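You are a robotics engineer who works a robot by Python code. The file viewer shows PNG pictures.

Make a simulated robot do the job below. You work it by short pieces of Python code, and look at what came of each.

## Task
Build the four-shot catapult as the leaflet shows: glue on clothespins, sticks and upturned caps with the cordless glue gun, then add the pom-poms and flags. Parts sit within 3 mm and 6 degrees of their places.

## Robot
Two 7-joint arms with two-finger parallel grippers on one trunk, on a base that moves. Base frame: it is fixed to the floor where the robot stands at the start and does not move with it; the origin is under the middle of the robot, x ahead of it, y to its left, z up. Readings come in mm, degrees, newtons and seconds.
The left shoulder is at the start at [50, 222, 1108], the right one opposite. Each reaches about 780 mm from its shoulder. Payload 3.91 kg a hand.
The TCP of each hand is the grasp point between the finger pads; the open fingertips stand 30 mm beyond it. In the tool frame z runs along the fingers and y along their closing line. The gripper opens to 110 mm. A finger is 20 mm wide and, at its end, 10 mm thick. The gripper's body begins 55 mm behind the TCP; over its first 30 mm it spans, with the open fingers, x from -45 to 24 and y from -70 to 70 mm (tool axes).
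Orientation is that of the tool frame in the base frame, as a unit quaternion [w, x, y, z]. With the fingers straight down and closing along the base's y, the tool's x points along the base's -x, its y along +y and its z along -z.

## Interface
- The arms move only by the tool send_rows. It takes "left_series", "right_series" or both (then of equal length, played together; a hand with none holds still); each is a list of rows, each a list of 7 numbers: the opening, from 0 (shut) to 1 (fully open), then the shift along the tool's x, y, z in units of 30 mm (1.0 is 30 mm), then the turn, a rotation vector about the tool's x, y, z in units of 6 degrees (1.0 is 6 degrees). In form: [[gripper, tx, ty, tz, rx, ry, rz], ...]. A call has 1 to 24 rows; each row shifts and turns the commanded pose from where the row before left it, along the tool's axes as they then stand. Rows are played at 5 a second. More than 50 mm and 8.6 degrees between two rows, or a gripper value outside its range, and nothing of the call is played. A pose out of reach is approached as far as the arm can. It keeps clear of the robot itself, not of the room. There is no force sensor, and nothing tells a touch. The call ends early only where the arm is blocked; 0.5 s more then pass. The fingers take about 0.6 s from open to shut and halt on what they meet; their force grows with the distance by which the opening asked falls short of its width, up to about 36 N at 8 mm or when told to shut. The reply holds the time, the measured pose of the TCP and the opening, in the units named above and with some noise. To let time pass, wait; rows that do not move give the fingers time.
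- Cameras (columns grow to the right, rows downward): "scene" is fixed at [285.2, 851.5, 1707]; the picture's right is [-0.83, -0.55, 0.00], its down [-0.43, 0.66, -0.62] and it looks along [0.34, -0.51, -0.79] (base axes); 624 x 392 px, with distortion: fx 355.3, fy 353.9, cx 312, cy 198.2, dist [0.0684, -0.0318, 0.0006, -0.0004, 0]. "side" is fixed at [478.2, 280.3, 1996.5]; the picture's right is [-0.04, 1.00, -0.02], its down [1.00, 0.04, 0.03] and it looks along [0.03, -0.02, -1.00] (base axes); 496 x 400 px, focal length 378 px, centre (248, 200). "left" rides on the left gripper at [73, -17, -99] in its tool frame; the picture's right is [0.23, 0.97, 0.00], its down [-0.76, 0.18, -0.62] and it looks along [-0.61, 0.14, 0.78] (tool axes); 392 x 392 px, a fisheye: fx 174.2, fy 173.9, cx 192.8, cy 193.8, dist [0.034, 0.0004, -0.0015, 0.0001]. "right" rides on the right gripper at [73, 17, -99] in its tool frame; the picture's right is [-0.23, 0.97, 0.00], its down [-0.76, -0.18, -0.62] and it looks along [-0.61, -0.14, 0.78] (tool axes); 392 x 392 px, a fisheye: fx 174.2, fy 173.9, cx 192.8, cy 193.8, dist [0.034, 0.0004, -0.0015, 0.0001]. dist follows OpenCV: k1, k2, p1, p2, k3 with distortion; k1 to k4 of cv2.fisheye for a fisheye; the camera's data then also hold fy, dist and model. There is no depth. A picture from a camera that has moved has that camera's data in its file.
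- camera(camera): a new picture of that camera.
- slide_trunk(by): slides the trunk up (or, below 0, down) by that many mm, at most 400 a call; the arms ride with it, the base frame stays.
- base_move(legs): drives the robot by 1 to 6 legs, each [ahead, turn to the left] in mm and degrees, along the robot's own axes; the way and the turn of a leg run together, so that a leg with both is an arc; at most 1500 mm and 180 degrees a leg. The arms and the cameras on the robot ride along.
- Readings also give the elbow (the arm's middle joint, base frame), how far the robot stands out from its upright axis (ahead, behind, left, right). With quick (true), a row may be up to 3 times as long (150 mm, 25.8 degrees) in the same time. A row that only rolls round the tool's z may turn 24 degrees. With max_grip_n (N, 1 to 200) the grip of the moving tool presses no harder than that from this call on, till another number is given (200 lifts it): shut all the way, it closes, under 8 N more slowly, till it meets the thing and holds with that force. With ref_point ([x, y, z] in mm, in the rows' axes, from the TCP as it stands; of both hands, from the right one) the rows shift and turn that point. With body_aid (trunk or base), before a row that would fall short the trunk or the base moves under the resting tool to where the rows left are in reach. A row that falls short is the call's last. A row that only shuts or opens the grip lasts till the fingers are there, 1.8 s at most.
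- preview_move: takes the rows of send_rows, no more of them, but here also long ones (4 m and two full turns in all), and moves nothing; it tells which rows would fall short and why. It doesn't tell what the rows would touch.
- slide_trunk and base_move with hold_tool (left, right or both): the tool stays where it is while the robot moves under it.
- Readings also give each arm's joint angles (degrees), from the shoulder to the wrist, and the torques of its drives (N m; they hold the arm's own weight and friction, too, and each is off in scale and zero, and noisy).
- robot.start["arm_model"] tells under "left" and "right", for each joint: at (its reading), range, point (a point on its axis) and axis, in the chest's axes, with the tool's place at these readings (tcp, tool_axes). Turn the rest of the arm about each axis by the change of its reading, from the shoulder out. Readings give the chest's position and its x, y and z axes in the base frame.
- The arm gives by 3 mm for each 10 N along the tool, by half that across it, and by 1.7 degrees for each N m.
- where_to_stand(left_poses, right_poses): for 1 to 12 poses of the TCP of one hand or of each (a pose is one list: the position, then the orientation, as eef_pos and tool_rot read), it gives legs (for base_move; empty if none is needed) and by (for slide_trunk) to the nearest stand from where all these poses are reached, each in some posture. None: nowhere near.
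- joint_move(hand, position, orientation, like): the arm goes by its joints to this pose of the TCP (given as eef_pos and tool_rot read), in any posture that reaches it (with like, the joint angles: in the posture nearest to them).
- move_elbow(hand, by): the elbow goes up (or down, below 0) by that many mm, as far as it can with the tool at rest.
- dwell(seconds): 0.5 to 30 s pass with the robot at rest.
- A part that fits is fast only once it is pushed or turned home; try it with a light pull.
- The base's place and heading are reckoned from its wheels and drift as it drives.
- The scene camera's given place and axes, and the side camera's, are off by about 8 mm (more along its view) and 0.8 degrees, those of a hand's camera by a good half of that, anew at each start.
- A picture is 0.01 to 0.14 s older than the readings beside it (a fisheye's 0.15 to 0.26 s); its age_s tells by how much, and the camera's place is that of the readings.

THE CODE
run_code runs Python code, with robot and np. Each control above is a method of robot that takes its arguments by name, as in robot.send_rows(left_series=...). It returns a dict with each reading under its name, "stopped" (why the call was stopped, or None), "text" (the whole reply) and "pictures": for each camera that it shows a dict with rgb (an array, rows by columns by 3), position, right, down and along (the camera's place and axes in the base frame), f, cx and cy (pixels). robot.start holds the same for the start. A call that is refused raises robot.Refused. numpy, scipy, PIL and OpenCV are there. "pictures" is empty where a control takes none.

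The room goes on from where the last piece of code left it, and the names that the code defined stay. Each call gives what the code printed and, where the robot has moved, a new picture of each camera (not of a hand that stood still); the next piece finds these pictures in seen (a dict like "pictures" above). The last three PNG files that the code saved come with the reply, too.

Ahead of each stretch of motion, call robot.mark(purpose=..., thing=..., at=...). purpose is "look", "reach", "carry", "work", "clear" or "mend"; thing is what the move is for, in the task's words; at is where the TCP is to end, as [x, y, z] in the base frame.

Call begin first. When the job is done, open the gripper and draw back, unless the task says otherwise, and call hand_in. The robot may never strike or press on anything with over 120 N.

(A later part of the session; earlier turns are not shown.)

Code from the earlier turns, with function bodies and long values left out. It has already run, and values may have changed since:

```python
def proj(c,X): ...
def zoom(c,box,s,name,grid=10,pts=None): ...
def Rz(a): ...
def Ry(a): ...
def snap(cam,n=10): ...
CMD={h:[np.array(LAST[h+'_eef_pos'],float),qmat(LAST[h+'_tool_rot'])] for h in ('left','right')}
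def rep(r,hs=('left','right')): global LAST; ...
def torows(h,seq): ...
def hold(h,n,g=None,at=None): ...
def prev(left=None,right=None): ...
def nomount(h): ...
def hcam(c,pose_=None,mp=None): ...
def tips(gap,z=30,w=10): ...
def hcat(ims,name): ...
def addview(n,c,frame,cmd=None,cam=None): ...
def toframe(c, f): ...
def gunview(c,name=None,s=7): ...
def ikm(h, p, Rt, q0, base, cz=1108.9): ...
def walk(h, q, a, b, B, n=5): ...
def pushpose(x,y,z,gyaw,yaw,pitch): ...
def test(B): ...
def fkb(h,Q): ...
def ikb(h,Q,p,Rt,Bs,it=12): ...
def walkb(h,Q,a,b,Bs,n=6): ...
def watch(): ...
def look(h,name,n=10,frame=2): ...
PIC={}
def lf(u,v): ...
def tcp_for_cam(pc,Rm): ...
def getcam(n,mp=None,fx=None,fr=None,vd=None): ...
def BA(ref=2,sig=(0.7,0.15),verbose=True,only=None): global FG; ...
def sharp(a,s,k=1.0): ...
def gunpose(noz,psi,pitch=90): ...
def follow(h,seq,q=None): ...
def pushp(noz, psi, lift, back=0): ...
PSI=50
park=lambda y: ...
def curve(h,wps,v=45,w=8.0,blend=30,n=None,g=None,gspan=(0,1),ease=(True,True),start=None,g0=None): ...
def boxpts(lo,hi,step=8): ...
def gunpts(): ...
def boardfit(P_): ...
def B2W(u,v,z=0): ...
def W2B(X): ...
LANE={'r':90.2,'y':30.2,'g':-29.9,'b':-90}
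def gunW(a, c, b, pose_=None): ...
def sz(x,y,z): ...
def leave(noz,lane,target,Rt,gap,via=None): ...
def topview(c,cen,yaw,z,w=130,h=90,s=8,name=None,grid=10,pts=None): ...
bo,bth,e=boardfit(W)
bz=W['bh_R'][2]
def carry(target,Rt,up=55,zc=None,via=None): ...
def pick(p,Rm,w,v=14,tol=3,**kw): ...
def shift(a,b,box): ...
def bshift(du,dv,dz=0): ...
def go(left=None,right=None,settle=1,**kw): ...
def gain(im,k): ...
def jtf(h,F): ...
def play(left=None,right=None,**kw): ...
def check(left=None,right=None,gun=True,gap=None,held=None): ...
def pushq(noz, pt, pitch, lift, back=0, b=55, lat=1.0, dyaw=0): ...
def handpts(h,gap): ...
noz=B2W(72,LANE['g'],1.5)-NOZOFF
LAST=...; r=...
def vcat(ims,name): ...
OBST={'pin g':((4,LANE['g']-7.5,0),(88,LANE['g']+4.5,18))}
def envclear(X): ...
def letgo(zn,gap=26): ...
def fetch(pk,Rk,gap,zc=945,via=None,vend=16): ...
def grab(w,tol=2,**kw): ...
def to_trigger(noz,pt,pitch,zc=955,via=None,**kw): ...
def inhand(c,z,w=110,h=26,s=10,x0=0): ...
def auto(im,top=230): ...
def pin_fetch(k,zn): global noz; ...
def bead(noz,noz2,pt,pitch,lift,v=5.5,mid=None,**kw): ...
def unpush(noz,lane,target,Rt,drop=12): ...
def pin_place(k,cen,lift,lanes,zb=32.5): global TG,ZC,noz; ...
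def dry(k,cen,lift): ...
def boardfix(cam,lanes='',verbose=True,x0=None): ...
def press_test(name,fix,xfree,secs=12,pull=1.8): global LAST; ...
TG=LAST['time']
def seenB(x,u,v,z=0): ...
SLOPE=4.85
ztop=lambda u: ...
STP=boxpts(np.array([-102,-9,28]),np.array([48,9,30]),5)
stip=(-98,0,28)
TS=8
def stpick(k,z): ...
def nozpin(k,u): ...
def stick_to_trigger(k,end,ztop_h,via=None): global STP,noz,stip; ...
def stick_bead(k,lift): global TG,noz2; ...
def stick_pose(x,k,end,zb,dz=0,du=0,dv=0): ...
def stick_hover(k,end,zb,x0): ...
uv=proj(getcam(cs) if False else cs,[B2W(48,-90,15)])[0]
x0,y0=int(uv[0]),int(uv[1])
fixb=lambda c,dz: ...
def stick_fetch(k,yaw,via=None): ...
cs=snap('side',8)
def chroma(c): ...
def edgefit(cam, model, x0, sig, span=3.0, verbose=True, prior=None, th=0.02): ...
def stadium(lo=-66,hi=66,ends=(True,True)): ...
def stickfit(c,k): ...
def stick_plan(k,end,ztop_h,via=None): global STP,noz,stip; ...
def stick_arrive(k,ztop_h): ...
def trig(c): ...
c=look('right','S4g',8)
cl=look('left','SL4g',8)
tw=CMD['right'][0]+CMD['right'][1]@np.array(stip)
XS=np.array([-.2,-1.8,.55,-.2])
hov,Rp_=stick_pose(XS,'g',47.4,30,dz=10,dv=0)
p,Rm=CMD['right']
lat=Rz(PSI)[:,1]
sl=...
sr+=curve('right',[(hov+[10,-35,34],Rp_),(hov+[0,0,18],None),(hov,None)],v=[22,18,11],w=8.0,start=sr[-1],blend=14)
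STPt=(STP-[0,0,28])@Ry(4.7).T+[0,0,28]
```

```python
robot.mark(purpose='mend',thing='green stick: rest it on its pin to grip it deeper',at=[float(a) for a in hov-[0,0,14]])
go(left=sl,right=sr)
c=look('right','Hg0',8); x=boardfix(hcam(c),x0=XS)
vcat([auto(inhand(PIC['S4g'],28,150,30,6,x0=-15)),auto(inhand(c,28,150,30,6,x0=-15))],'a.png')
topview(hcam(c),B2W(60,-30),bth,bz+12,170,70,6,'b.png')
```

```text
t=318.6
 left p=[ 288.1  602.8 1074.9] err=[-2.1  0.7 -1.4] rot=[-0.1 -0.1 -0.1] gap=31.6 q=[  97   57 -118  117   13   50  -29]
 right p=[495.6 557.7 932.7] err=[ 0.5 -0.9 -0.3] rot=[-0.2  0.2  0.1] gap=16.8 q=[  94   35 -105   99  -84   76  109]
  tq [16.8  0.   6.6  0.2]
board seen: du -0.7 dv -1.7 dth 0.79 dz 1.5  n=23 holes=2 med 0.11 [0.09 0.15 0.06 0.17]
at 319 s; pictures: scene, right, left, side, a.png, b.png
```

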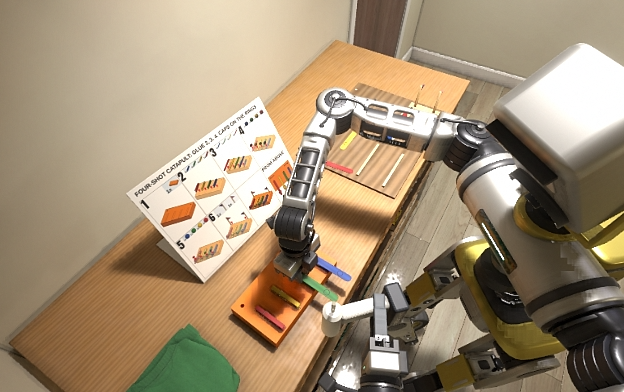

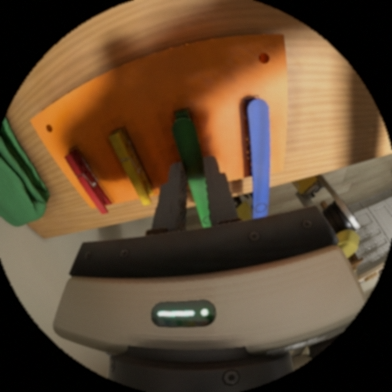

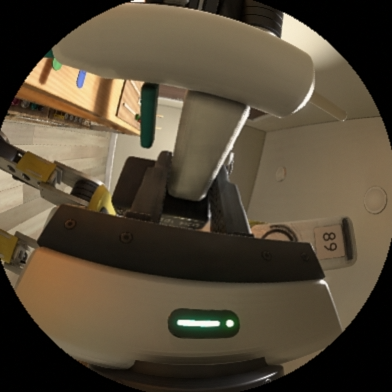

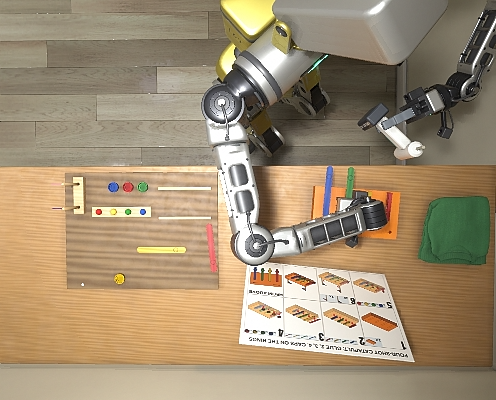

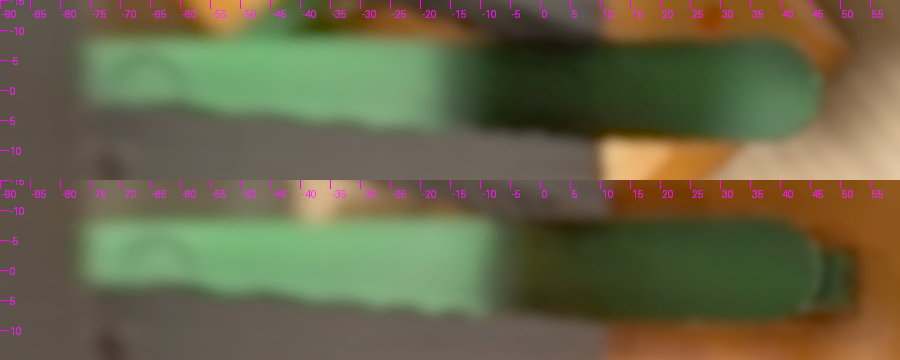

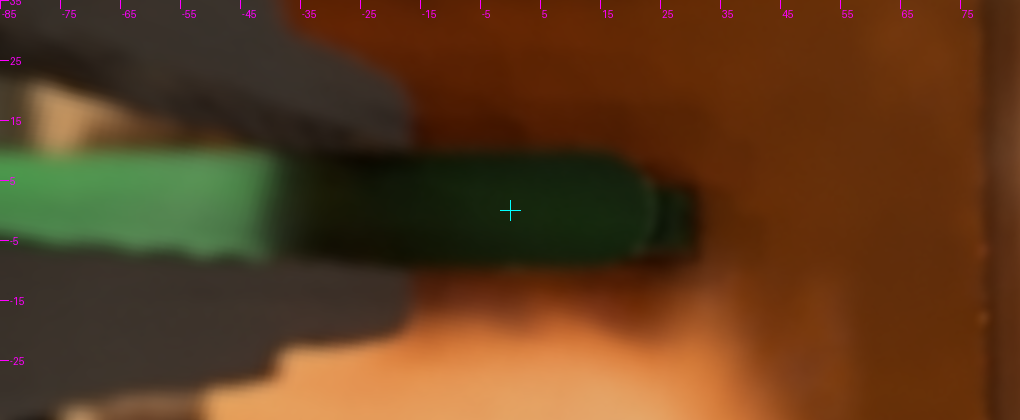

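```python
tp,Rp=stick_pose(x,'g',47.4,30,dz=-.6,dv=-.6); print(tp-CMD['right'][0])
go(right=curve('right',[(tp+[0,0,5],Rp),(tp,None)],v=[5,2.8],blend=0,ease=False))
c=look('right','Hg1',8)
vcat([auto(inhand(PIC['S3g'],28,150,30,6,x0=-15)),auto(inhand(c,28,150,30,6,x0=-15))],'a.png')
```

```text
[-0.37975626 -0.49421189 -8.86025973]
t=319.4
 right p=[494.7 557.6 923.6] err=[ 0.  -0.5 -0.5] rot=[-0.1  0.1 -0.2] gap=16.8 q=[  93   35 -105   99  -85   75  109]
  tq [16.5  0.4  5.2  1. ]
at 319 s; pictures: scene, right, side, a.png
```

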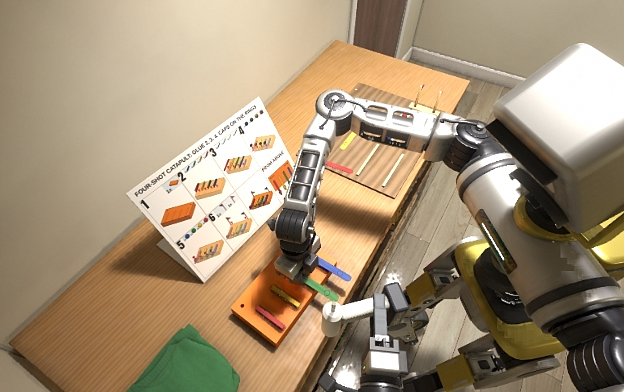

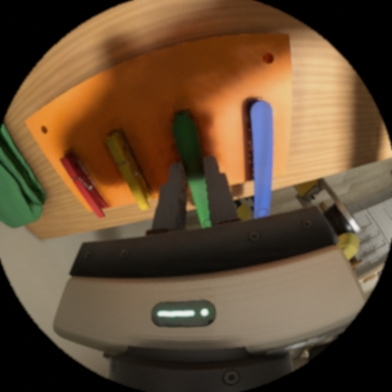

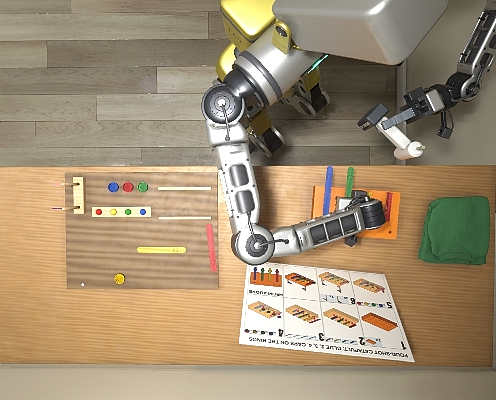

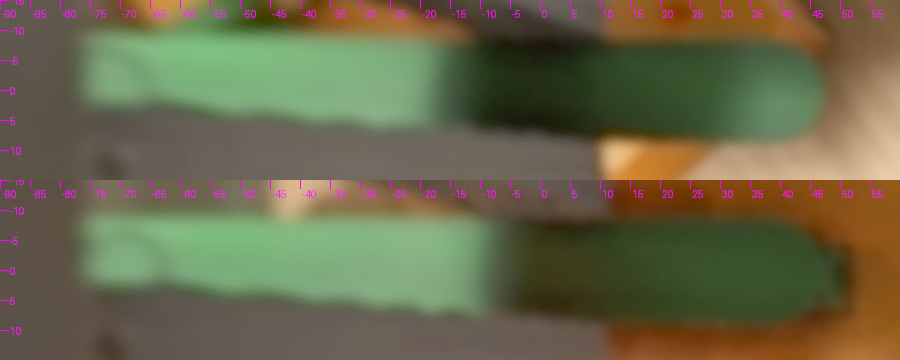

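```python
p,Rm=CMD['right']; p2=p+5.0*Rm[:,2]
play(right=[(p,Rm,21.5/110)]*2+[((p+p2)/2,Rm,21.5/110),(p2,Rm,21.5/110),(p2,Rm,21.5/110)])
grab(16.6)
c=look('right','Hg2',8); x2=boardfix(hcam(c),x0=x)
zb=(seenB(x2,40,-30,ztop(40))-CMD['right'][0])@Rm[:,2]; print('stick bottom at tool z',zb)
vcat([auto(inhand(PIC['Hb'],25.5,150,30,6,x0=-15)),auto(inhand(c,zb-2,150,30,6,x0=-15))],'a.png')
```

```text
t=320.8
 right p=[492.8 557.2 917.9] err=[-1.5 -0.9 -1.2] rot=[-0.2  0.1 -0.2] gap=21.7 q=[  92   34 -105   99  -85   74  109]
  tq [16.8  0.   6.2  0.4]
t=321.4
 right p=[493.2 556.3 917.5] err=[-1.1 -1.8 -1.6] rot=[-0.2  0.1 -0.2] gap=17.0 q=[  92   34 -105   99  -85   74  110]
  tq [17.2  0.9  6.6  0.6]
board seen: du 0.5 dv -1.4 dth 0.59 dz 1.8  n=23 holes=2 med 0.15 [0.09 0.15 0.06 0.14]
stick bottom at tool z 24.037529952787995
at 321 s; pictures: scene, right, side, a.png
```

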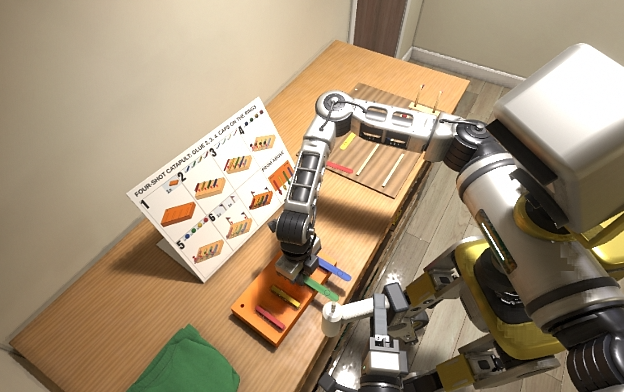

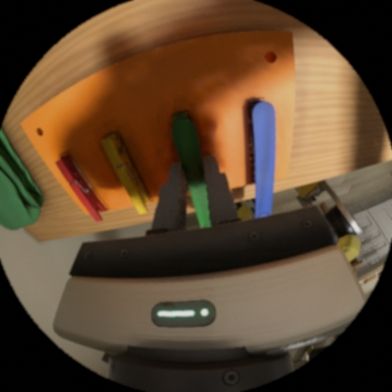

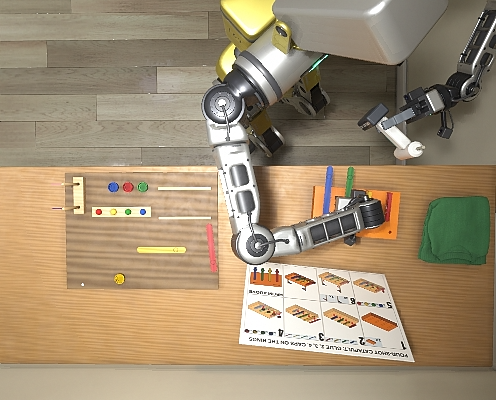

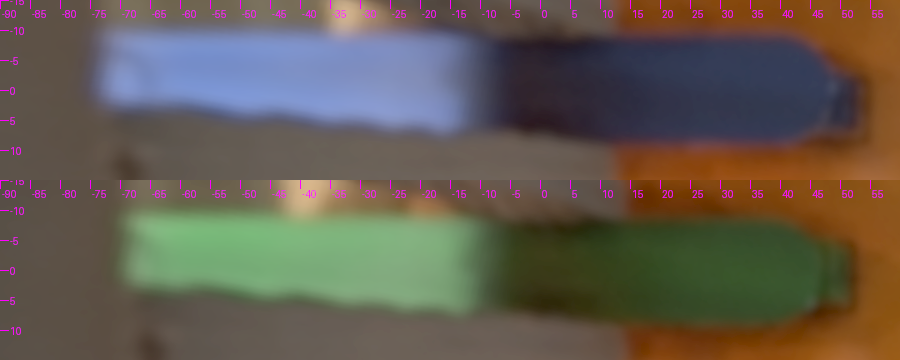

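```python
END,ZT=46.2,22.2
stip=(END-146,0,ZT); STP=boxpts(np.array([END-150,-9,ZT]),np.array([END,9,ZT+2]),5); noz=nozpin('g',74)
p=CMD['right'][0]; kw=dict(b=58,lat=0); pre=pushq(noz,stip,TS,-6,26,**kw)
sr=curve('right',[(p+[0,0,26],None),(pre[0]+[-12,8,-3],pre[1]),pre],v=[14,28,12],w=8.3,blend=14,ease=(True,False))
sr+=curve('right',[pushq(noz,stip,TS,-6,**kw)],v=8,start=sr[-1],ease=(False,True))
sl=curve('left',[gunpose(noz+[-60,35,65],PSI),gunpose(noz+[0,0,35],PSI),gunpose(noz,PSI)],v=[36,26,13])
print(len(sl),len(sr))
sl=hold('left',max(0,len(sr)-len(sl)-2))+sl
for i in range(max(len(sr),len(sl))):
    check([sl[min(i,len(sl)-1)]],[sr[min(i,len(sr)-1)]],gap=17,held=STP)
```

```text
11 13
1 rows {'r below': (19, 0), 'r pin g': (2, 0), 'r pin r': (92, 0), 'r pin y': (36, 0), 'r pin b': (33, 0), 'r stick b': (29, 0), 'hands': (85, 0, array([-26., -72., -83.]))}
1 rows {'l pin r': (98, 0), 'l pin y': (90, 0), 'r below': (32, 0), 'r pin g': (12, 0), 'r pin r': (97, 0), 'r pin y': (39, 0), 'r pin b': (34, 0), 'r stick b': (29, 0), 'hands': (54, 0, array([-26., -72., -72.]))}
1 rows {'l pin g': (88, 0), 'l pin r': (91, 0), 'l pin y': (72, 0), 'r below': (40, 0), 'r pin g': (21, 0), 'r pin y': (53, 0), 'r pin b': (28, 0), 'r stick b': (20, 0), 'hands': (37, 0, array([-26., -72., -61.]))}
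1 rows {'l below': (82, 0), 'l pin g': (71, 0), 'l pin r': (93, 0), 'l pin y': (63, 0), 'r below': (44, 0), 'r pin g': (26, 0), 'r pin y': (73, 0), 'r pin b': (23, 0), 'r stick b': (15, 0), 'hands': (34, 0, array([-47., -26., -60.]))}
1 rows {'l below': (75, 0), 'l pin g': (60, 0), 'l pin r': (98, 0), 'l pin y': (60, 0), 'l pin b': (98, 0), 'l stick b': (91, 0), 'r below': (47, 0), 'r pin g': (40, 0), 'r pin y': (85, 0), 'r pin b': (26, 0), 'r stick b': (18, 0), 'hands': (36, 0, array([-47., -26., -60.]))}
1 rows {'l below': (66, 0), 'l pin g': (48, 0), 'l pin y': (57, 0), 'l pin b': (84, 0), 'l stick b': (77, 0), 'r below': (50, 0), 'r pin g': (53, 0), 'r pin y': (93, 0), 'r pin b': (32, 0), 'r stick b': (24, 0), 'hands': (43, 0, array([-47., -26., -60.]))}
1 rows {'l below': (57, 0), 'l pin g': (37, 0), 'l pin r': (99, 0), 'l pin y': (57, 0), 'l pin b': (70, 0), 'l stick b': (63, 0), 'r below': (54, 0), 'r pin g': (61, 0), 'r pin b': (44, 0), 'r stick b': (37, 0), 'hands': (39, 0, array([-89.,  -9.,  22.]))}
1 rows {'l below': (45, 0), 'l pin g': (26, 0), 'l pin r': (90, 0), 'l pin y': (55, 0), 'l pin b': (60, 0), 'l stick b': (53, 0), 'r below': (58, 0), 'r pin g': (69, 0), 'r pin b': (52, 0), 'r stick b': (43, 0), 'hands': (35, 0, array([-104.,   -9.,   22.]))}
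1 rows {'l below': (35, 0), 'l pin g': (15, 0), 'l pin r': (83, 0), 'l pin y': (50, 0), 'l pin b': (54, 0), 'l stick b': (46, 0), 'r below': (62, 0), 'r pin g': (75, 0), 'r pin b': (55, 0), 'r stick b': (47, 0), 'hands': (32, 0, array([-104.,   -9.,   22.]))}
1 rows {'l below': (23, 0), 'l pin g': (3, 0), 'l pin r': (76, 0), 'l pin y': (42, 0), 'l pin b': (46, 0), 'l stick b': (39, 0), 'r below': (61, 0), 'r pin g': (72, 0), 'r pin b': (54, 0), 'r stick b': (46, 0), 'hands': (26, 0, array([-104.,    9.,   22.]))}
1 rows {'l below': (17, 0), 'l pin g': (0, 0), 'l pin r': (71, 0), 'l pin y': (39, 0), 'l pin b': (43, 0), 'l stick b': (35, 0), 'r below': (60, 0), 'r pin g': (70, 0), 'r pin b': (53, 0), 'r stick b': (45, 0), 'hands': (20, 0, array([-104.,    9.,   22.]))}
1 rows {'l below': (17, 0), 'l pin g': (0, 0), 'l pin r': (71, 0), 'l pin y': (39, 0), 'l pin b': (43, 0), 'l stick b': (35, 0), 'r below': (59, 0), 'r pin g': (68, 0), 'r pin b': (52, 0), 'r stick b': (44, 0), 'hands': (14, 0, array([-104.,    9.,   22.]))}
1 rows {'l below': (17, 0), 'l pin g': (0, 0), 'l pin r': (71, 0), 'l pin y': (39, 0), 'l pin b': (43, 0), 'l stick b': (35, 0), 'r below': (59, 0), 'r pin g': (67, 0), 'r pin b': (52, 0), 'r stick b': (43, 0), 'hands': (12, 0, array([-104.,    9.,   22.]))}
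at 321 s; pictures: none, as the robot has not moved
```

```python
sr=curve('right',[(p+[0,0,38],None),(pre[0]+[-12,8,0],pre[1]),pre],v=[18,28,12],w=8.3,blend=14,ease=(True,False))
sr+=curve('right',[pushq(noz,stip,TS,-6,**kw)],v=8,start=sr[-1],ease=(False,True))
sl=hold('left',1)+curve('left',[gunpose(noz+[-60,35,65],PSI),gunpose(noz+[0,0,35],PSI),gunpose(noz,PSI)],v=[36,26,13])
check(sl,sr,gap=17,held=STP)
robot.mark(purpose='carry',thing='green stick to the glue gun trigger',at=[float(a) for a in sr[-1][0]])
go(left=sl,right=sr); stick_arrive('g',ZT)
```

```text
13 rows {'l below': (17, 12), 'l pin g': (0, 11), 'l pin r': (71, 12), 'l pin y': (39, 12), 'l pin b': (43, 12), 'l stick b': (35, 11), 'r below': (21, 0), 'r pin g': (2, 0), 'r pin r': (93, 0), 'r pin y': (36, 0), 'r pin b': (32, 3), 'r stick b': (24, 3), 'hands': (12, 12, array([-104.,    9.,   22.]))}
t=324.4
 left p=[ 459.9  507.7 1000.9] err=[-0.3  0.6 -0.4] rot=[-0.  -0.2 -0.2] gap=31.6 q=[  80   19 -110   89   22   39  -38]
 right p=[564.8 449.3 965.5] err=[-0.4 -1.9 -0.7] rot=[-0.3 -0.1 -0.1] gap=17.0 q=[ 102   61 -107  112  -82   76  134]
  tq [12.6 -2.   6.6  0.3]
trigger 145.0
at 324 s; pictures: scene, right, left, side, a.png
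```

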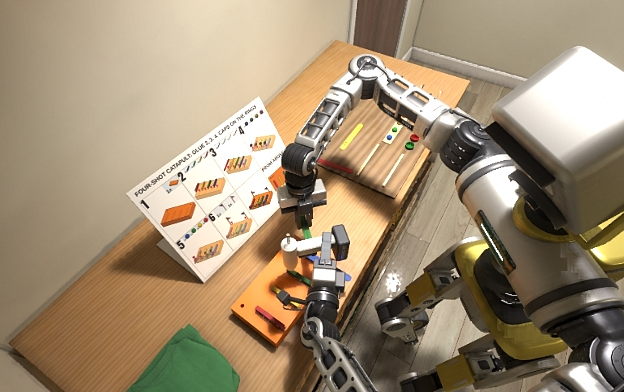

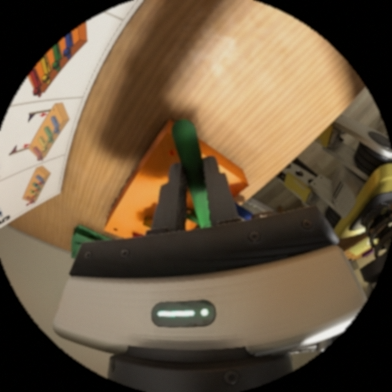

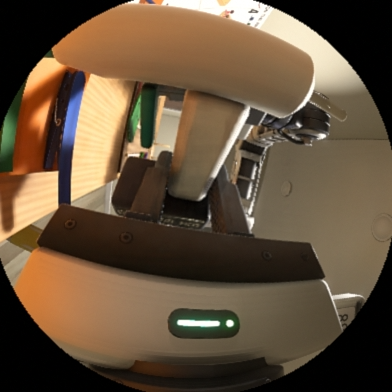

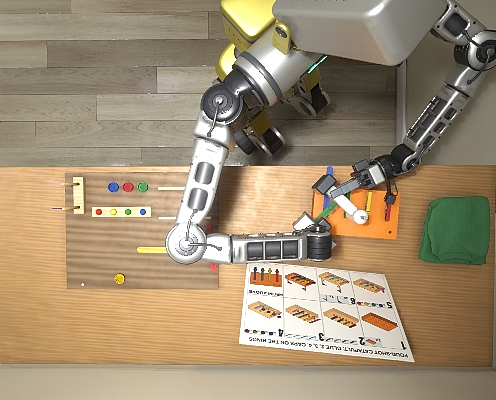

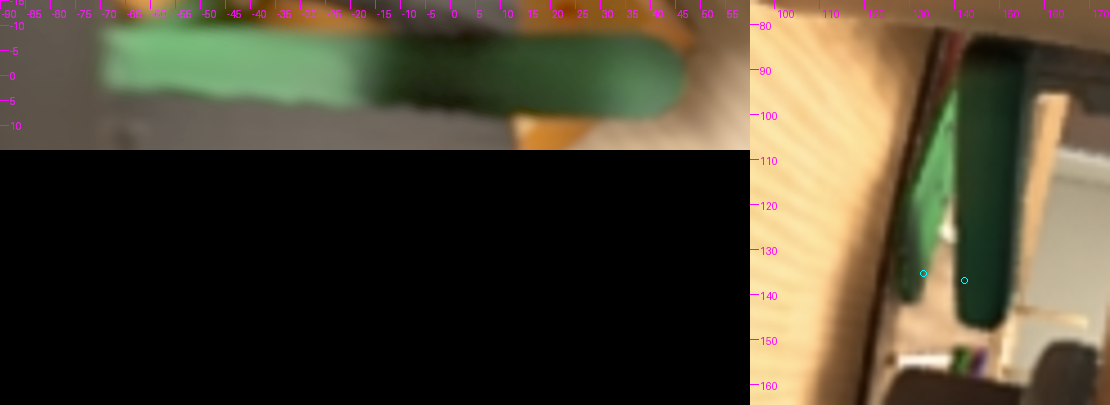

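```python
stick_bead('g',9)
XS=np.array([-.3,-1.7,.65,1.0])
sl,sr=stick_hover('g',END,ZT+2,XS)
cs=snap('scene',6)
uv=proj(cs,[B2W(48,-30,15)])[0]; x0,y0=int(uv[0]),int(uv[1])
hcat([zoom(cs,(x0-45,y0-40,x0+35,y0+30),7,None),zoom(PIC['tl'],(95,75,175,165),5.4,None)],'a.png')
```

```text
t=325.5
 right p=[565.6 448.7 980. ] err=[ 0.4 -2.5 -1.2] rot=[-0.5 -0.3 -0.1] gap=17.0 q=[ 103   61 -106  112  -80   78  134]
  tq [15.1 -1.7  7.1 -0. ]
trigger at 152.4
Traceback (most recent call last):
  File "code113", line 1, in <module>
    stick_bead('g',9)
    ~~~~~~~~~~^^^^^^^
  File "code89", line 11, in stick_bead
    if t<155.5: raise RuntimeError('trigger not pressed far enough')
                ^^^^^^^^^^^^^^^^^^^^^^^^^^^^^^^^^^^^^^^^^^^^^^^^^^^^
RuntimeError: trigger not pressed far enough
at 326 s; pictures: scene, right, side
```

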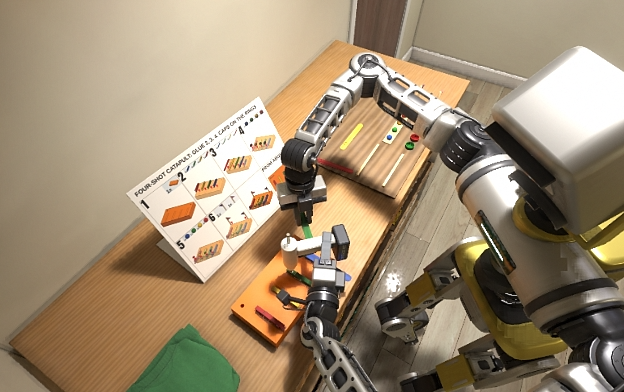

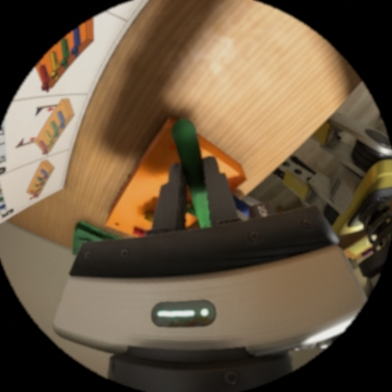

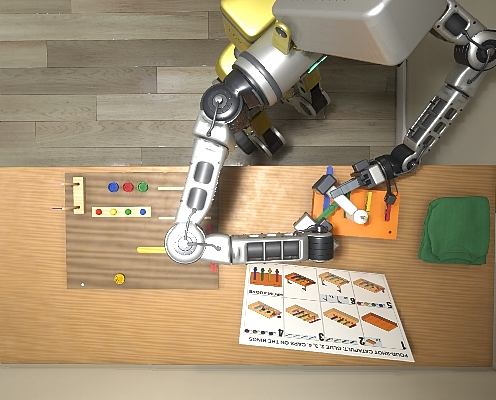

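```python
c=look('right','S5g',10); cl=look('left','SL5g',8)
print(trig(cl))
vcat([auto(inhand(k_,ZT,150,30,6,x0=-15)) for k_ in (PIC['S3g'],c)]+[auto(inhand(k_,25.5,150,30,6,x0=-15)) for k_ in (PIC['S3b'],PIC['Hb'])],'a.png')
hcat([zoom(k_,(115,85,175,160),6,None) for k_ in (PIC['SLb'],PIC['SLg'],cl)],'b.png')
```

```text
152.29999999999998
at 326 s; pictures: a.png, b.png
```

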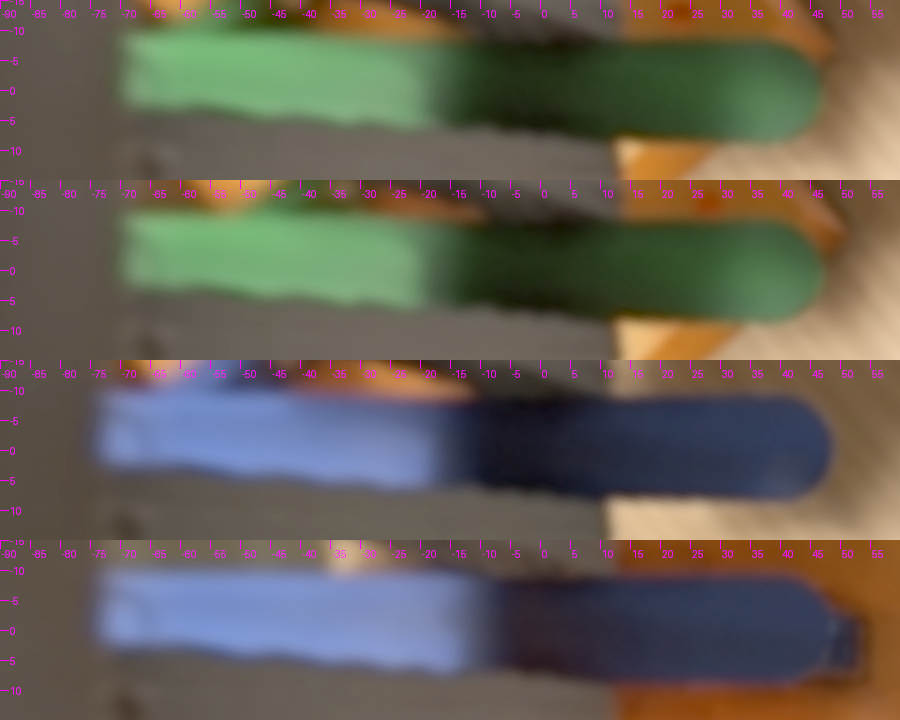

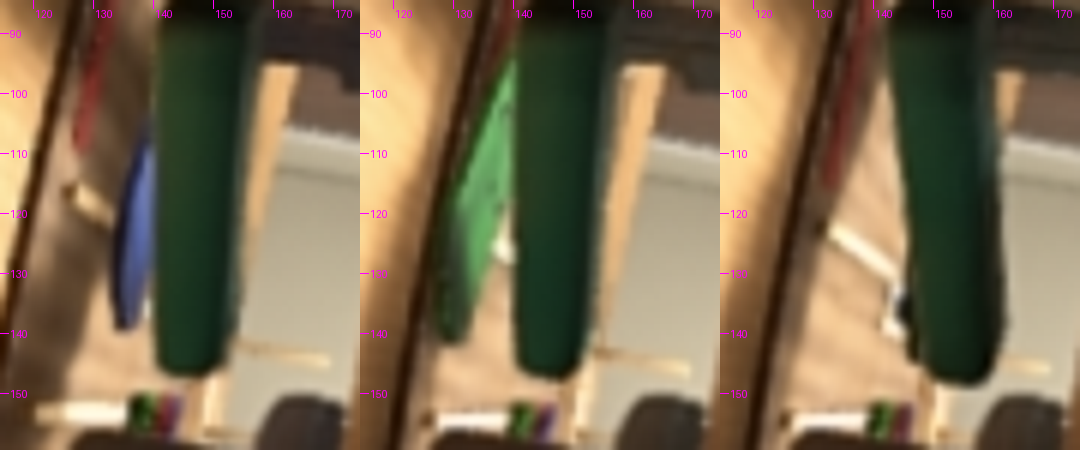

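```python
stick_bead('g',13.5)
XS=np.array([-.3,-1.7,.65,1.0])
sl,sr=stick_hover('g',END,ZT+2,XS)
cs=snap('scene',6)
uv=proj(cs,[B2W(48,-30,15)])[0]; x0,y0=int(uv[0]),int(uv[1])
hcat([zoom(cs,(x0-45,y0-40,x0+35,y0+30),7,None),zoom(PIC['tl'],(95,75,175,165),5.4,None)],'a.png')
```

```text
t=326.3
 right p=[564.7 450.  984.8] err=[-0.5 -1.2 -0.9] rot=[-0.5 -0.5 -0.1] gap=17.0 q=[ 104   61 -106  112  -80   79  134]
  tq [15.6 -2.   7.6 -0. ]
trigger at 159.4
t=328.8
 left p=[ 407.4  510.  1004.6] err=[-0.8  2.  -1.1] rot=[-0.1 -0.4 -0. ] gap=31.6 q=[  80   28 -110  102   20   35  -40]
 right p=[512.4 450.1 989.3] err=[-0.8 -1.9 -0.8] rot=[-0.6 -0.3  0.1] gap=17.0 q=[ 104   60 -105  121  -81   78  145]
  tq [14.3 -1.6  7.1  0.1]
trigger at 160.0
15 rows {'l below': (21, 0), 'l pin g': (2, 1), 'l pin r': (79, 1), 'l pin y': (41, 0), 'l pin b': (45, 1), 'l stick b': (38, 1), 'r below': (22, 14), 'r pin g': (3, 14), 'r pin r': (92, 14), 'r pin y': (35, 14), 'r pin b': (32, 10), 'r stick b': (24, 10), 'hands': (9, 0, array([-104.,    9.,   24.]))}
at 329 s; pictures: scene, right, left, side, a.png
```

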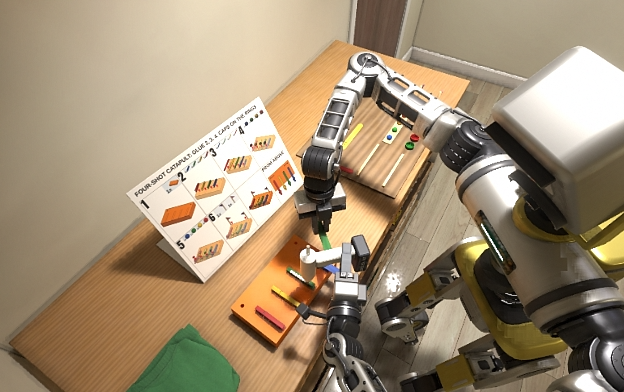

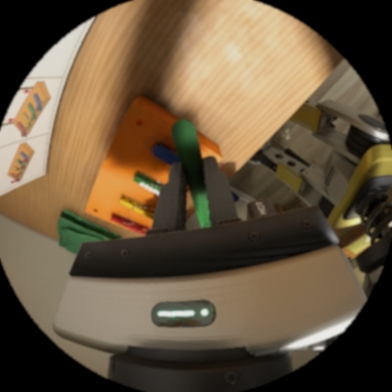

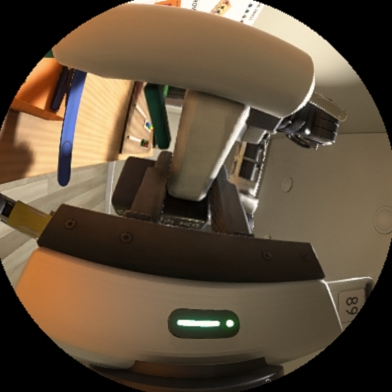

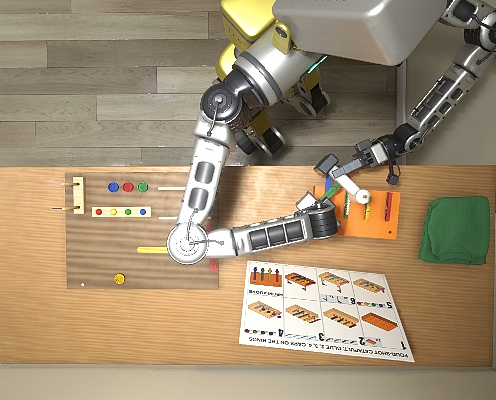

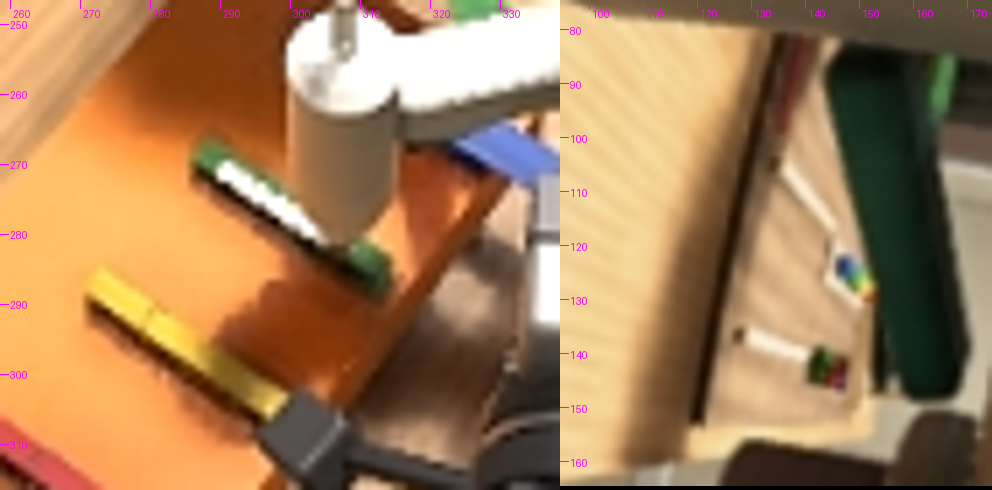

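```python
go(left=sl,right=sr,settle=1)
c=look('right','Hg',8); x=boardfix(hcam(c),x0=XS)
vcat([auto(inhand(k_,ZT,150,30,6,x0=-15)) for k_ in (PIC['S3g'],c)],'a.png')
topview(hcam(c),seenB(x,60,-30),bth+x[2],bz+12+x[3],120,50,8,'b.png')
```

```text
t=332.1
 left p=[ 259.7  616.6 1095.8] err=[-2.1  0.4 -2.7] rot=[-0.1 -0.2 -0. ] gap=31.6 q=[ 103   64 -121  119   11   54  -25]
 right p=[494.3 558.1 927.8] err=[-1.4 -0.9 -0.5] rot=[-0.1 -0.  -0.1] gap=17.0 q=[  94   34 -105   99  -84   75  109]
  tq [17.6  0.3  6.9  0.4]
board seen: du 0.3 dv -1.7 dth 0.38 dz -2.3  n=24 holes=2 med 0.12 [0.09 0.15 0.06 0.15]
at 332 s; pictures: scene, right, left, side, a.png, b.png
```

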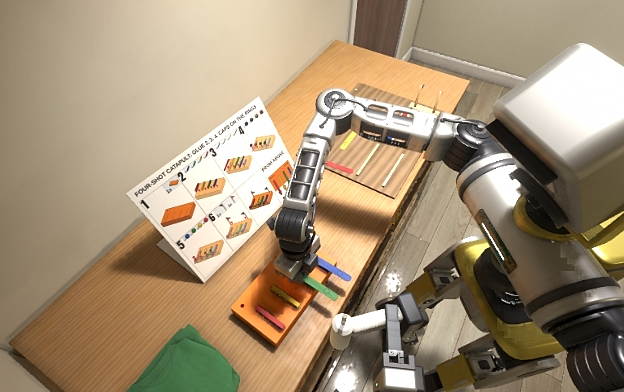

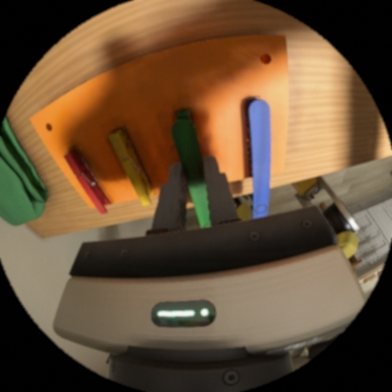

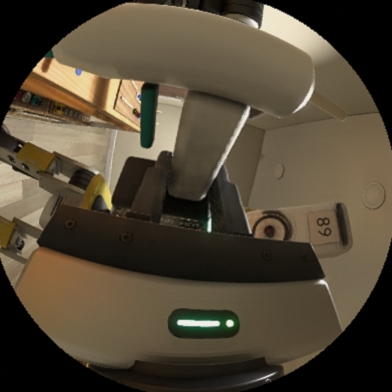

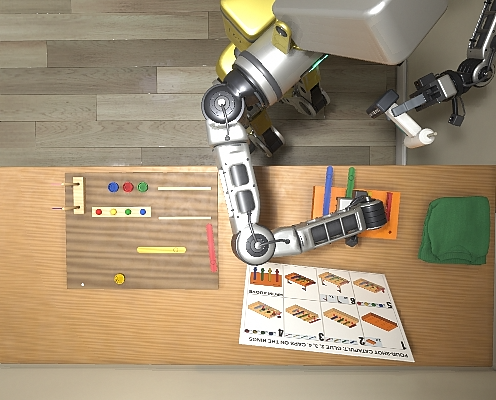

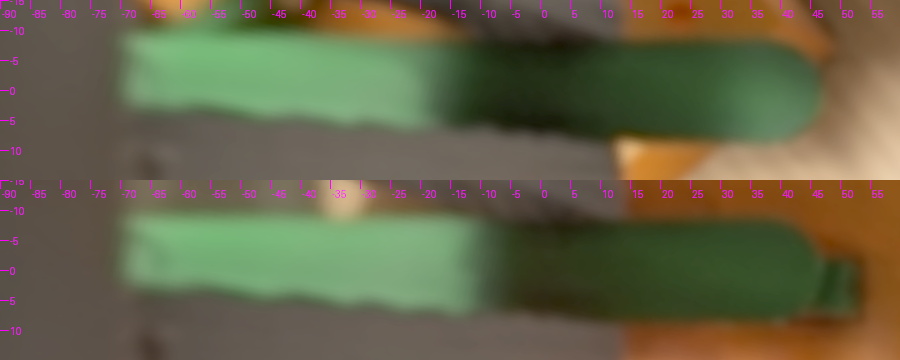

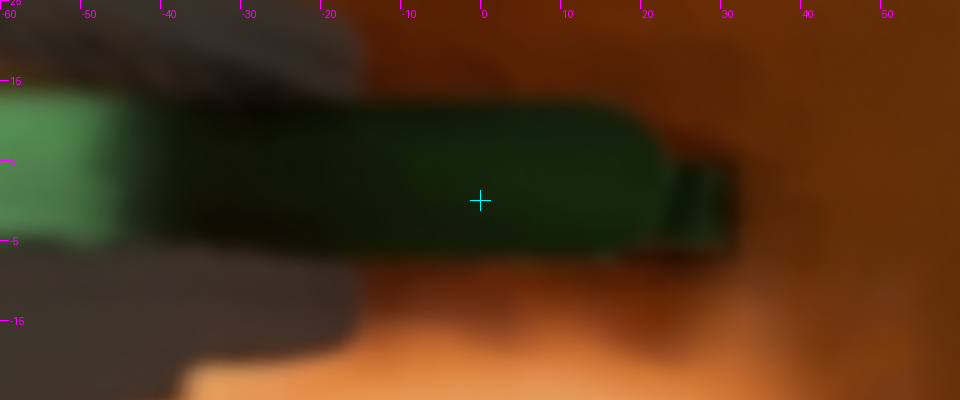

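```python
for i in range(2):
    r=robot.camera(camera='right'); print(r['time'],r['pictures']['right'].get('age_s'),np.round(r['right_eef_pos'],1))
c=look('right','Hg',6); x=boardfix(hcam(c),x0=XS); r=robot.camera(camera='right'); print(r['time'],CMD['right'][0])
```

```text
Traceback (most recent call last):
  File "code117", line 2, in <module>
    r=robot.camera(camera='right'); print(r['time'],r['pictures']['right'].get('age_s'),np.round(r['right_eef_pos'],1))
                                          ~^^^^^^^^
KeyError: 'time'
at 332 s; pictures: none, as the robot has not moved
```

```python
print(r.keys(),r['pictures']['right'].keys(),r['text'])
c=look('right','Hg_',6); x=boardfix(hcam(c),x0=XS)
for n in ['Hg0','Hg1','Hg2','Hg','Hg_']:
    k_=PIC[n]; xx=boardfix(hcam(k_),x0=XS,verbose=False); print(n,k_['cmd'][0].round(1),k_['meas'][0].round(1),k_['position'].round(1),xx.round(1),k_.get('age_s'))
```

```text
dict_keys(['stopped', 'text', 'taken', 'pictures']) dict_keys(['position', 'right', 'down', 'along', 'f', 'cx', 'cy', 'fy', 'dist', 'model', 'age_s', 'rgb']) taken
board seen: du 0.3 dv -1.6 dth 0.38 dz -2.5  n=24 holes=2 med 0.10 [0.09 0.15 0.06 0.15]
Hg0 [495.1 558.6 933. ] [495.6 557.7 932.7] [ 575.6  540.7 1024.7] [-0.7 -1.5  0.8  1.5] 0.213
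Hg1 [494.7 558.1 924.1] [494.7 557.6 923.6] [ 576.1  540.4 1016. ] [-0.1 -1.9  0.5  0.4] 0.194
Hg2 [494.3 558.1 919.1] [493.2 556.3 917.5] [ 574.4  539.9 1010.2] [ 0.6 -1.3  0.6  1.8] 0.188
Hg [495.7 559.  928.3] [494.3 558.1 927.8] [ 576.6  541.8 1020. ] [ 0.3 -1.7  0.4 -2.3] 0.19
Hg_ [495.7 559.  928.3] [494.3 558.1 927.8] [ 576.6  541.8 1020. ] [ 0.3 -1.6  0.4 -2.5] 0.19
at 332 s; pictures: none, as the robot has not moved
```

```python
xa=np.array([0.2,-1.7,.5,.6])
tp,Rp=stick_pose(xa,'g',END,ZT+2,dz=2.5,dv=-.7); print(tp-CMD['right'][0])
go(right=curve('right',[(tp,Rp)],v=8,ease=False),settle=2)
c=look('right','Hg3',8); x=boardfix(hcam(c),x0=xa)
topview(hcam(c),seenB(x,60,-30),bth+x[2],bz+12+x[3],120,50,8,'b.png')
```

```text
[ 0.41378347 -1.00246727 -7.9       ]
t=332.8
 right p=[495.4 556.5 920.3] err=[-0.7 -1.5 -0.1] rot=[-0.1 -0.   0.2] gap=17.0 q=[  93   34 -106   99  -85   74  109]
  tq [16.7  1.2  6.5  0.6]
board seen: du -0.0 dv -1.8 dth 0.22 dz 0.6  n=24 holes=2 med 0.18 [0.09 0.15 0.06 0.15]
at 333 s; pictures: scene, right, side, b.png
```

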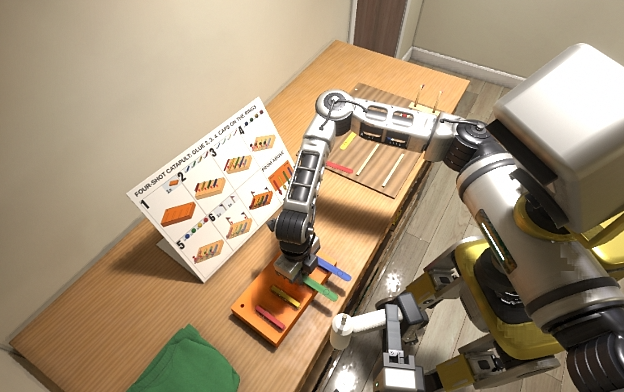

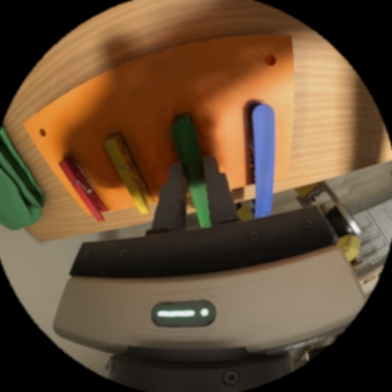

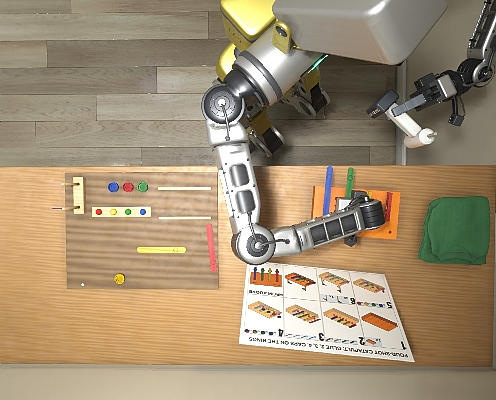

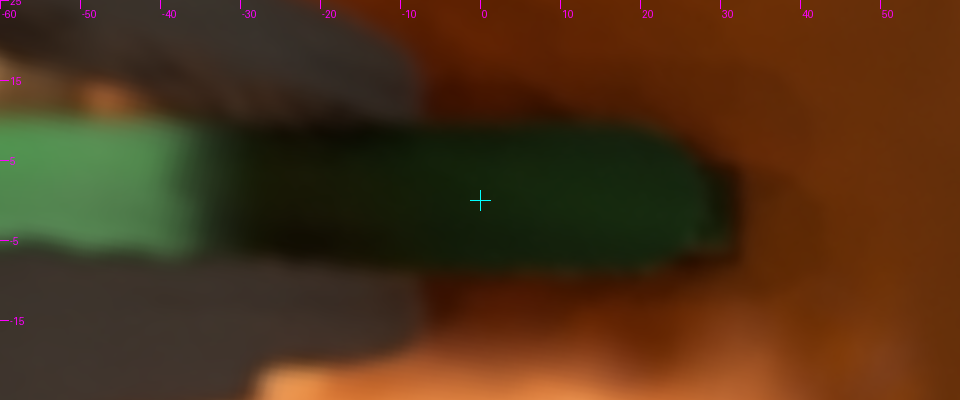

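```python
tp=CMD['right'][0]+[0,0,-6.7]
go(right=curve('right',[(tp,None)],v=4,ease=False),settle=0)
print('glue age',LAST['time']-TG)
fixb=lambda c,dz: boardfix(hcam(c),x0=x+[0,0,0,dz])
zc,c1,c2=press_test('green stick',fixb,x,secs=12,pull=2.5)
vcat([auto(inhand(k_,ZT,150,30,6,x0=-15)) for k_ in (c,c1,c2)],'a.png')
```

```text
t=333.5
 right p=[495.4 557.3 917.5] err=[-0.7 -0.7  3.8] rot=[-0.  -0.   0.1] gap=17.0 q=[  93   34 -106   99  -85   74  109]
  tq [11.7 -1.2  3.6 -0.2]
glue age 4.699999999999989
board seen: du 0.1 dv -2.1 dth 0.23 dz -3.7  n=26 holes=2 med 0.14 [0.09 0.15 0.06 0.13]
contact at 918.0 pressed 4.3 [12.61, -0.84, 3.76]
t=346.6
 right p=[495.5 557.3 917.5] err=[-0.6 -0.7 -3. ] rot=[-0.1 -0.   0.2] gap=17.0 q=[  93   34 -106   99  -85   74  109]
  tq [19.6  0.5  8.2  0.6]
board seen: du 0.1 dv -2.2 dth 0.25 dz 3.1  n=24 holes=2 med 0.15 [0.09 0.15 0.06 0.15]
hand rose from the board by 0.01 mm
at 347 s; pictures: scene, side, a.png
```

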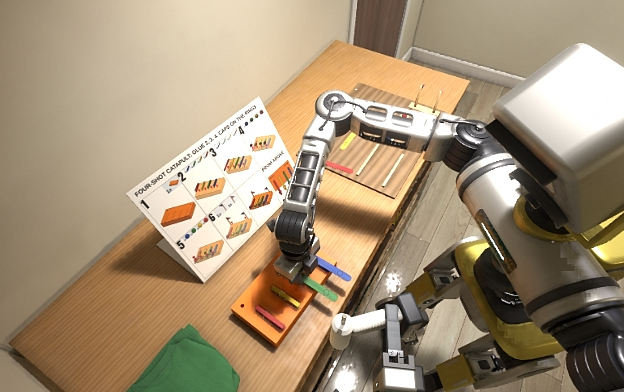

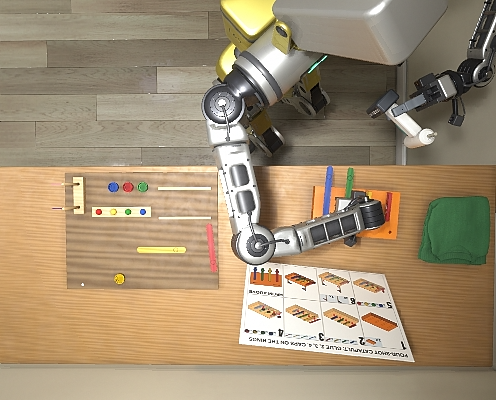

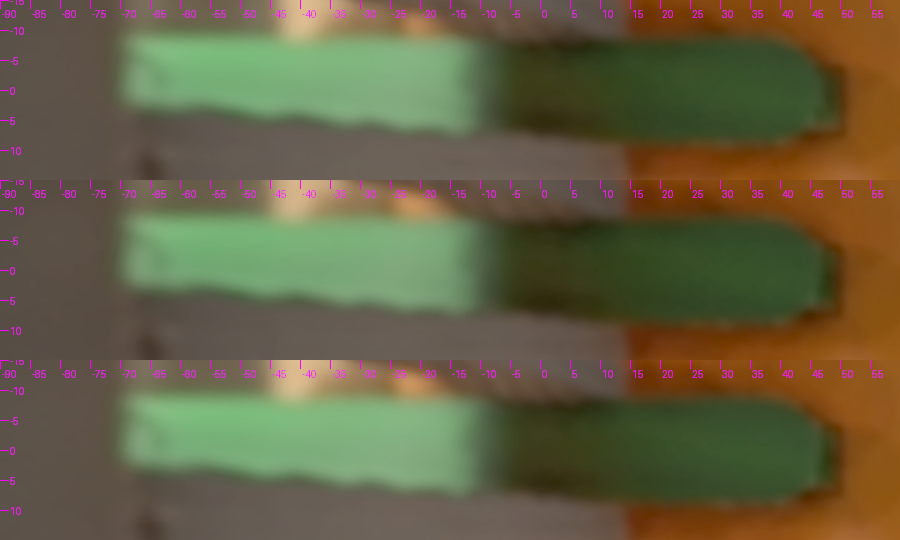

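```python
PIC['g_pressed'],PIC['g_pulled']=c1,c2; zc_g=zc
for n in ['Hb','rel_b','Hg0','Hg1','Hg2','Hg3']:
    k_=PIC[n]; xx=boardfix(hcam(k_),x0=XS,verbose=False); print(n,k_['t'],k_['cmd'][0].round(1),k_['meas'][0].round(1),'cam',k_['position'].round(1),'cmd cam',hcam(k_,mp=np.zeros(6))['position'].round(1),xx.round(1))
for k_ in (c1,c2): print(k_['cmd'][0].round(1),k_['meas'][0].round(1),'cam',k_['position'].round(1),'cmd cam',hcam(k_,mp=np.zeros(6))['position'].round(1))
```

```text
Hb 285.8 [492.8 499.6 930.3] [491.  498.2 929.7] cam [ 573.3  480.3 1022.7] cmd cam [ 573.8  481.8 1022.7] [-0.2 -1.9  0.5 -0.2]
rel_b 301.2 [493.3 498.1 920.8] [493.1 497.  919.8] cam [ 572.1  479.6 1014.4] cmd cam [ 574.2  480.5 1013.3] [-0.6 -1.9  0.7  0.4]
Hg0 318.6 [495.1 558.6 933. ] [495.6 557.7 932.7] cam [ 575.6  540.7 1024.7] cmd cam [ 576.   541.  1025.4] [-0.7 -1.5  0.8  1.5]
Hg1 319.4 [494.7 558.1 924.1] [494.7 557.6 923.6] cam [ 576.1  540.4 1016. ] cmd cam [ 575.7  540.9 1016.6] [-0.1 -1.9  0.5  0.4]
Hg2 321.4 [494.3 558.1 919.1] [493.2 556.3 917.5] cam [ 574.4  539.9 1010.2] cmd cam [ 575.3  540.9 1011.6] [ 0.6 -1.3  0.6  1.8]
Hg3 332.8 [496.1 558.  920.4] [495.4 556.5 920.3] cam [ 575.7  540.3 1013. ] cmd cam [ 577.1  540.3 1012.9] [-0.  -2.   0.2  0.7]
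[496.1 558.  913.7] [495.3 557.5 917.5] cam [ 576.   539.9 1009.6] cmd cam [ 577.1  540.3 1006.2]
[496.1 558.  920.5] [495.5 557.3 917.5] cam [ 576.   539.7 1010.9] cmd cam [ 577.1  540.3 1013. ]
at 347 s; pictures: none, as the robot has not moved
```

```python
OBST['stick g']=((-62,-39.5,11),(88,-21.5,27))
robot.mark(purpose='clear',thing='green stick',at=[float(a) for a in CMD['right'][0]])
letgo(zc_g,28)
c=look('right','rel_g',8); xr=boardfix(hcam(c),x0=x)
# where the blue stick lies
P0,N0=stadium(lo=-50,ends=(False,True))
def stickB(c,k,x,**kw):
    Rs=Rz(bth+x[2])@Ry(SLOPE); o=seenB(x,88.3,LANE[k],ztop(88.3)+2)-Rs@[75,0,0]
    P0,N0=stadium(**kw)
    m=lambda y:((P0@Rz(y[3]).T+y[:3])@Rs.T+o,N0@Rz(y[3]).T@Rs.T)
    return edgefit(hcam(c),m,np.zeros(4),np.array([3,3,.5,3.]))
stickB(c,'b',xr,lo=-50,ends=(False,True))
tp,Rp=stick_pose(xr,'b',46.5,25.0,dz=0,dv=0)
p=CMD['right'][0]
s=curve('right',[(p+[0,0,22],None),(tp+[0,0,22],Rp),(tp,None)],v=[12,22,10],blend=9)
OB=dict(OBST); check(None,s); print(tp-p)
```

```text
t=347.1
 right p=[495.5 557.3 917.5] err=[-0.6 -0.7 -0.5] rot=[-0.1 -0.   0.2] gap=17.0 q=[  93   34 -106   99  -85   74  109]
  tq [17.8 -0.   7.3  0.1]
t=347.7
 right p=[495.7 557.6 917.7] err=[-0.4 -0.4 -0.3] rot=[-0.1 -0.   0.1] gap=27.7 q=[  93   34 -106   99  -85   74  109]
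  tq [17.5  0.3  6.6  1.1]
board seen: du 0.0 dv -2.4 dth 0.25 dz 0.5  n=26 holes=2 med 0.11 [0.09 0.15 0.06 0.13]
fit [ 4.47  3.89 11.35  0.33] n 68 / 76 med px 0.30
8 rows {'r below': (12, 7), 'r pin g': (7, 0), 'r pin r': (87, 0), 'r pin y': (31, 0), 'r pin b': (6, 6), 'r stick b': (3, 7), 'r stick g': (3, 1)}
[ -1.27767551 -60.09144992   0.59891605]
at 348 s; pictures: scene, right, side
```

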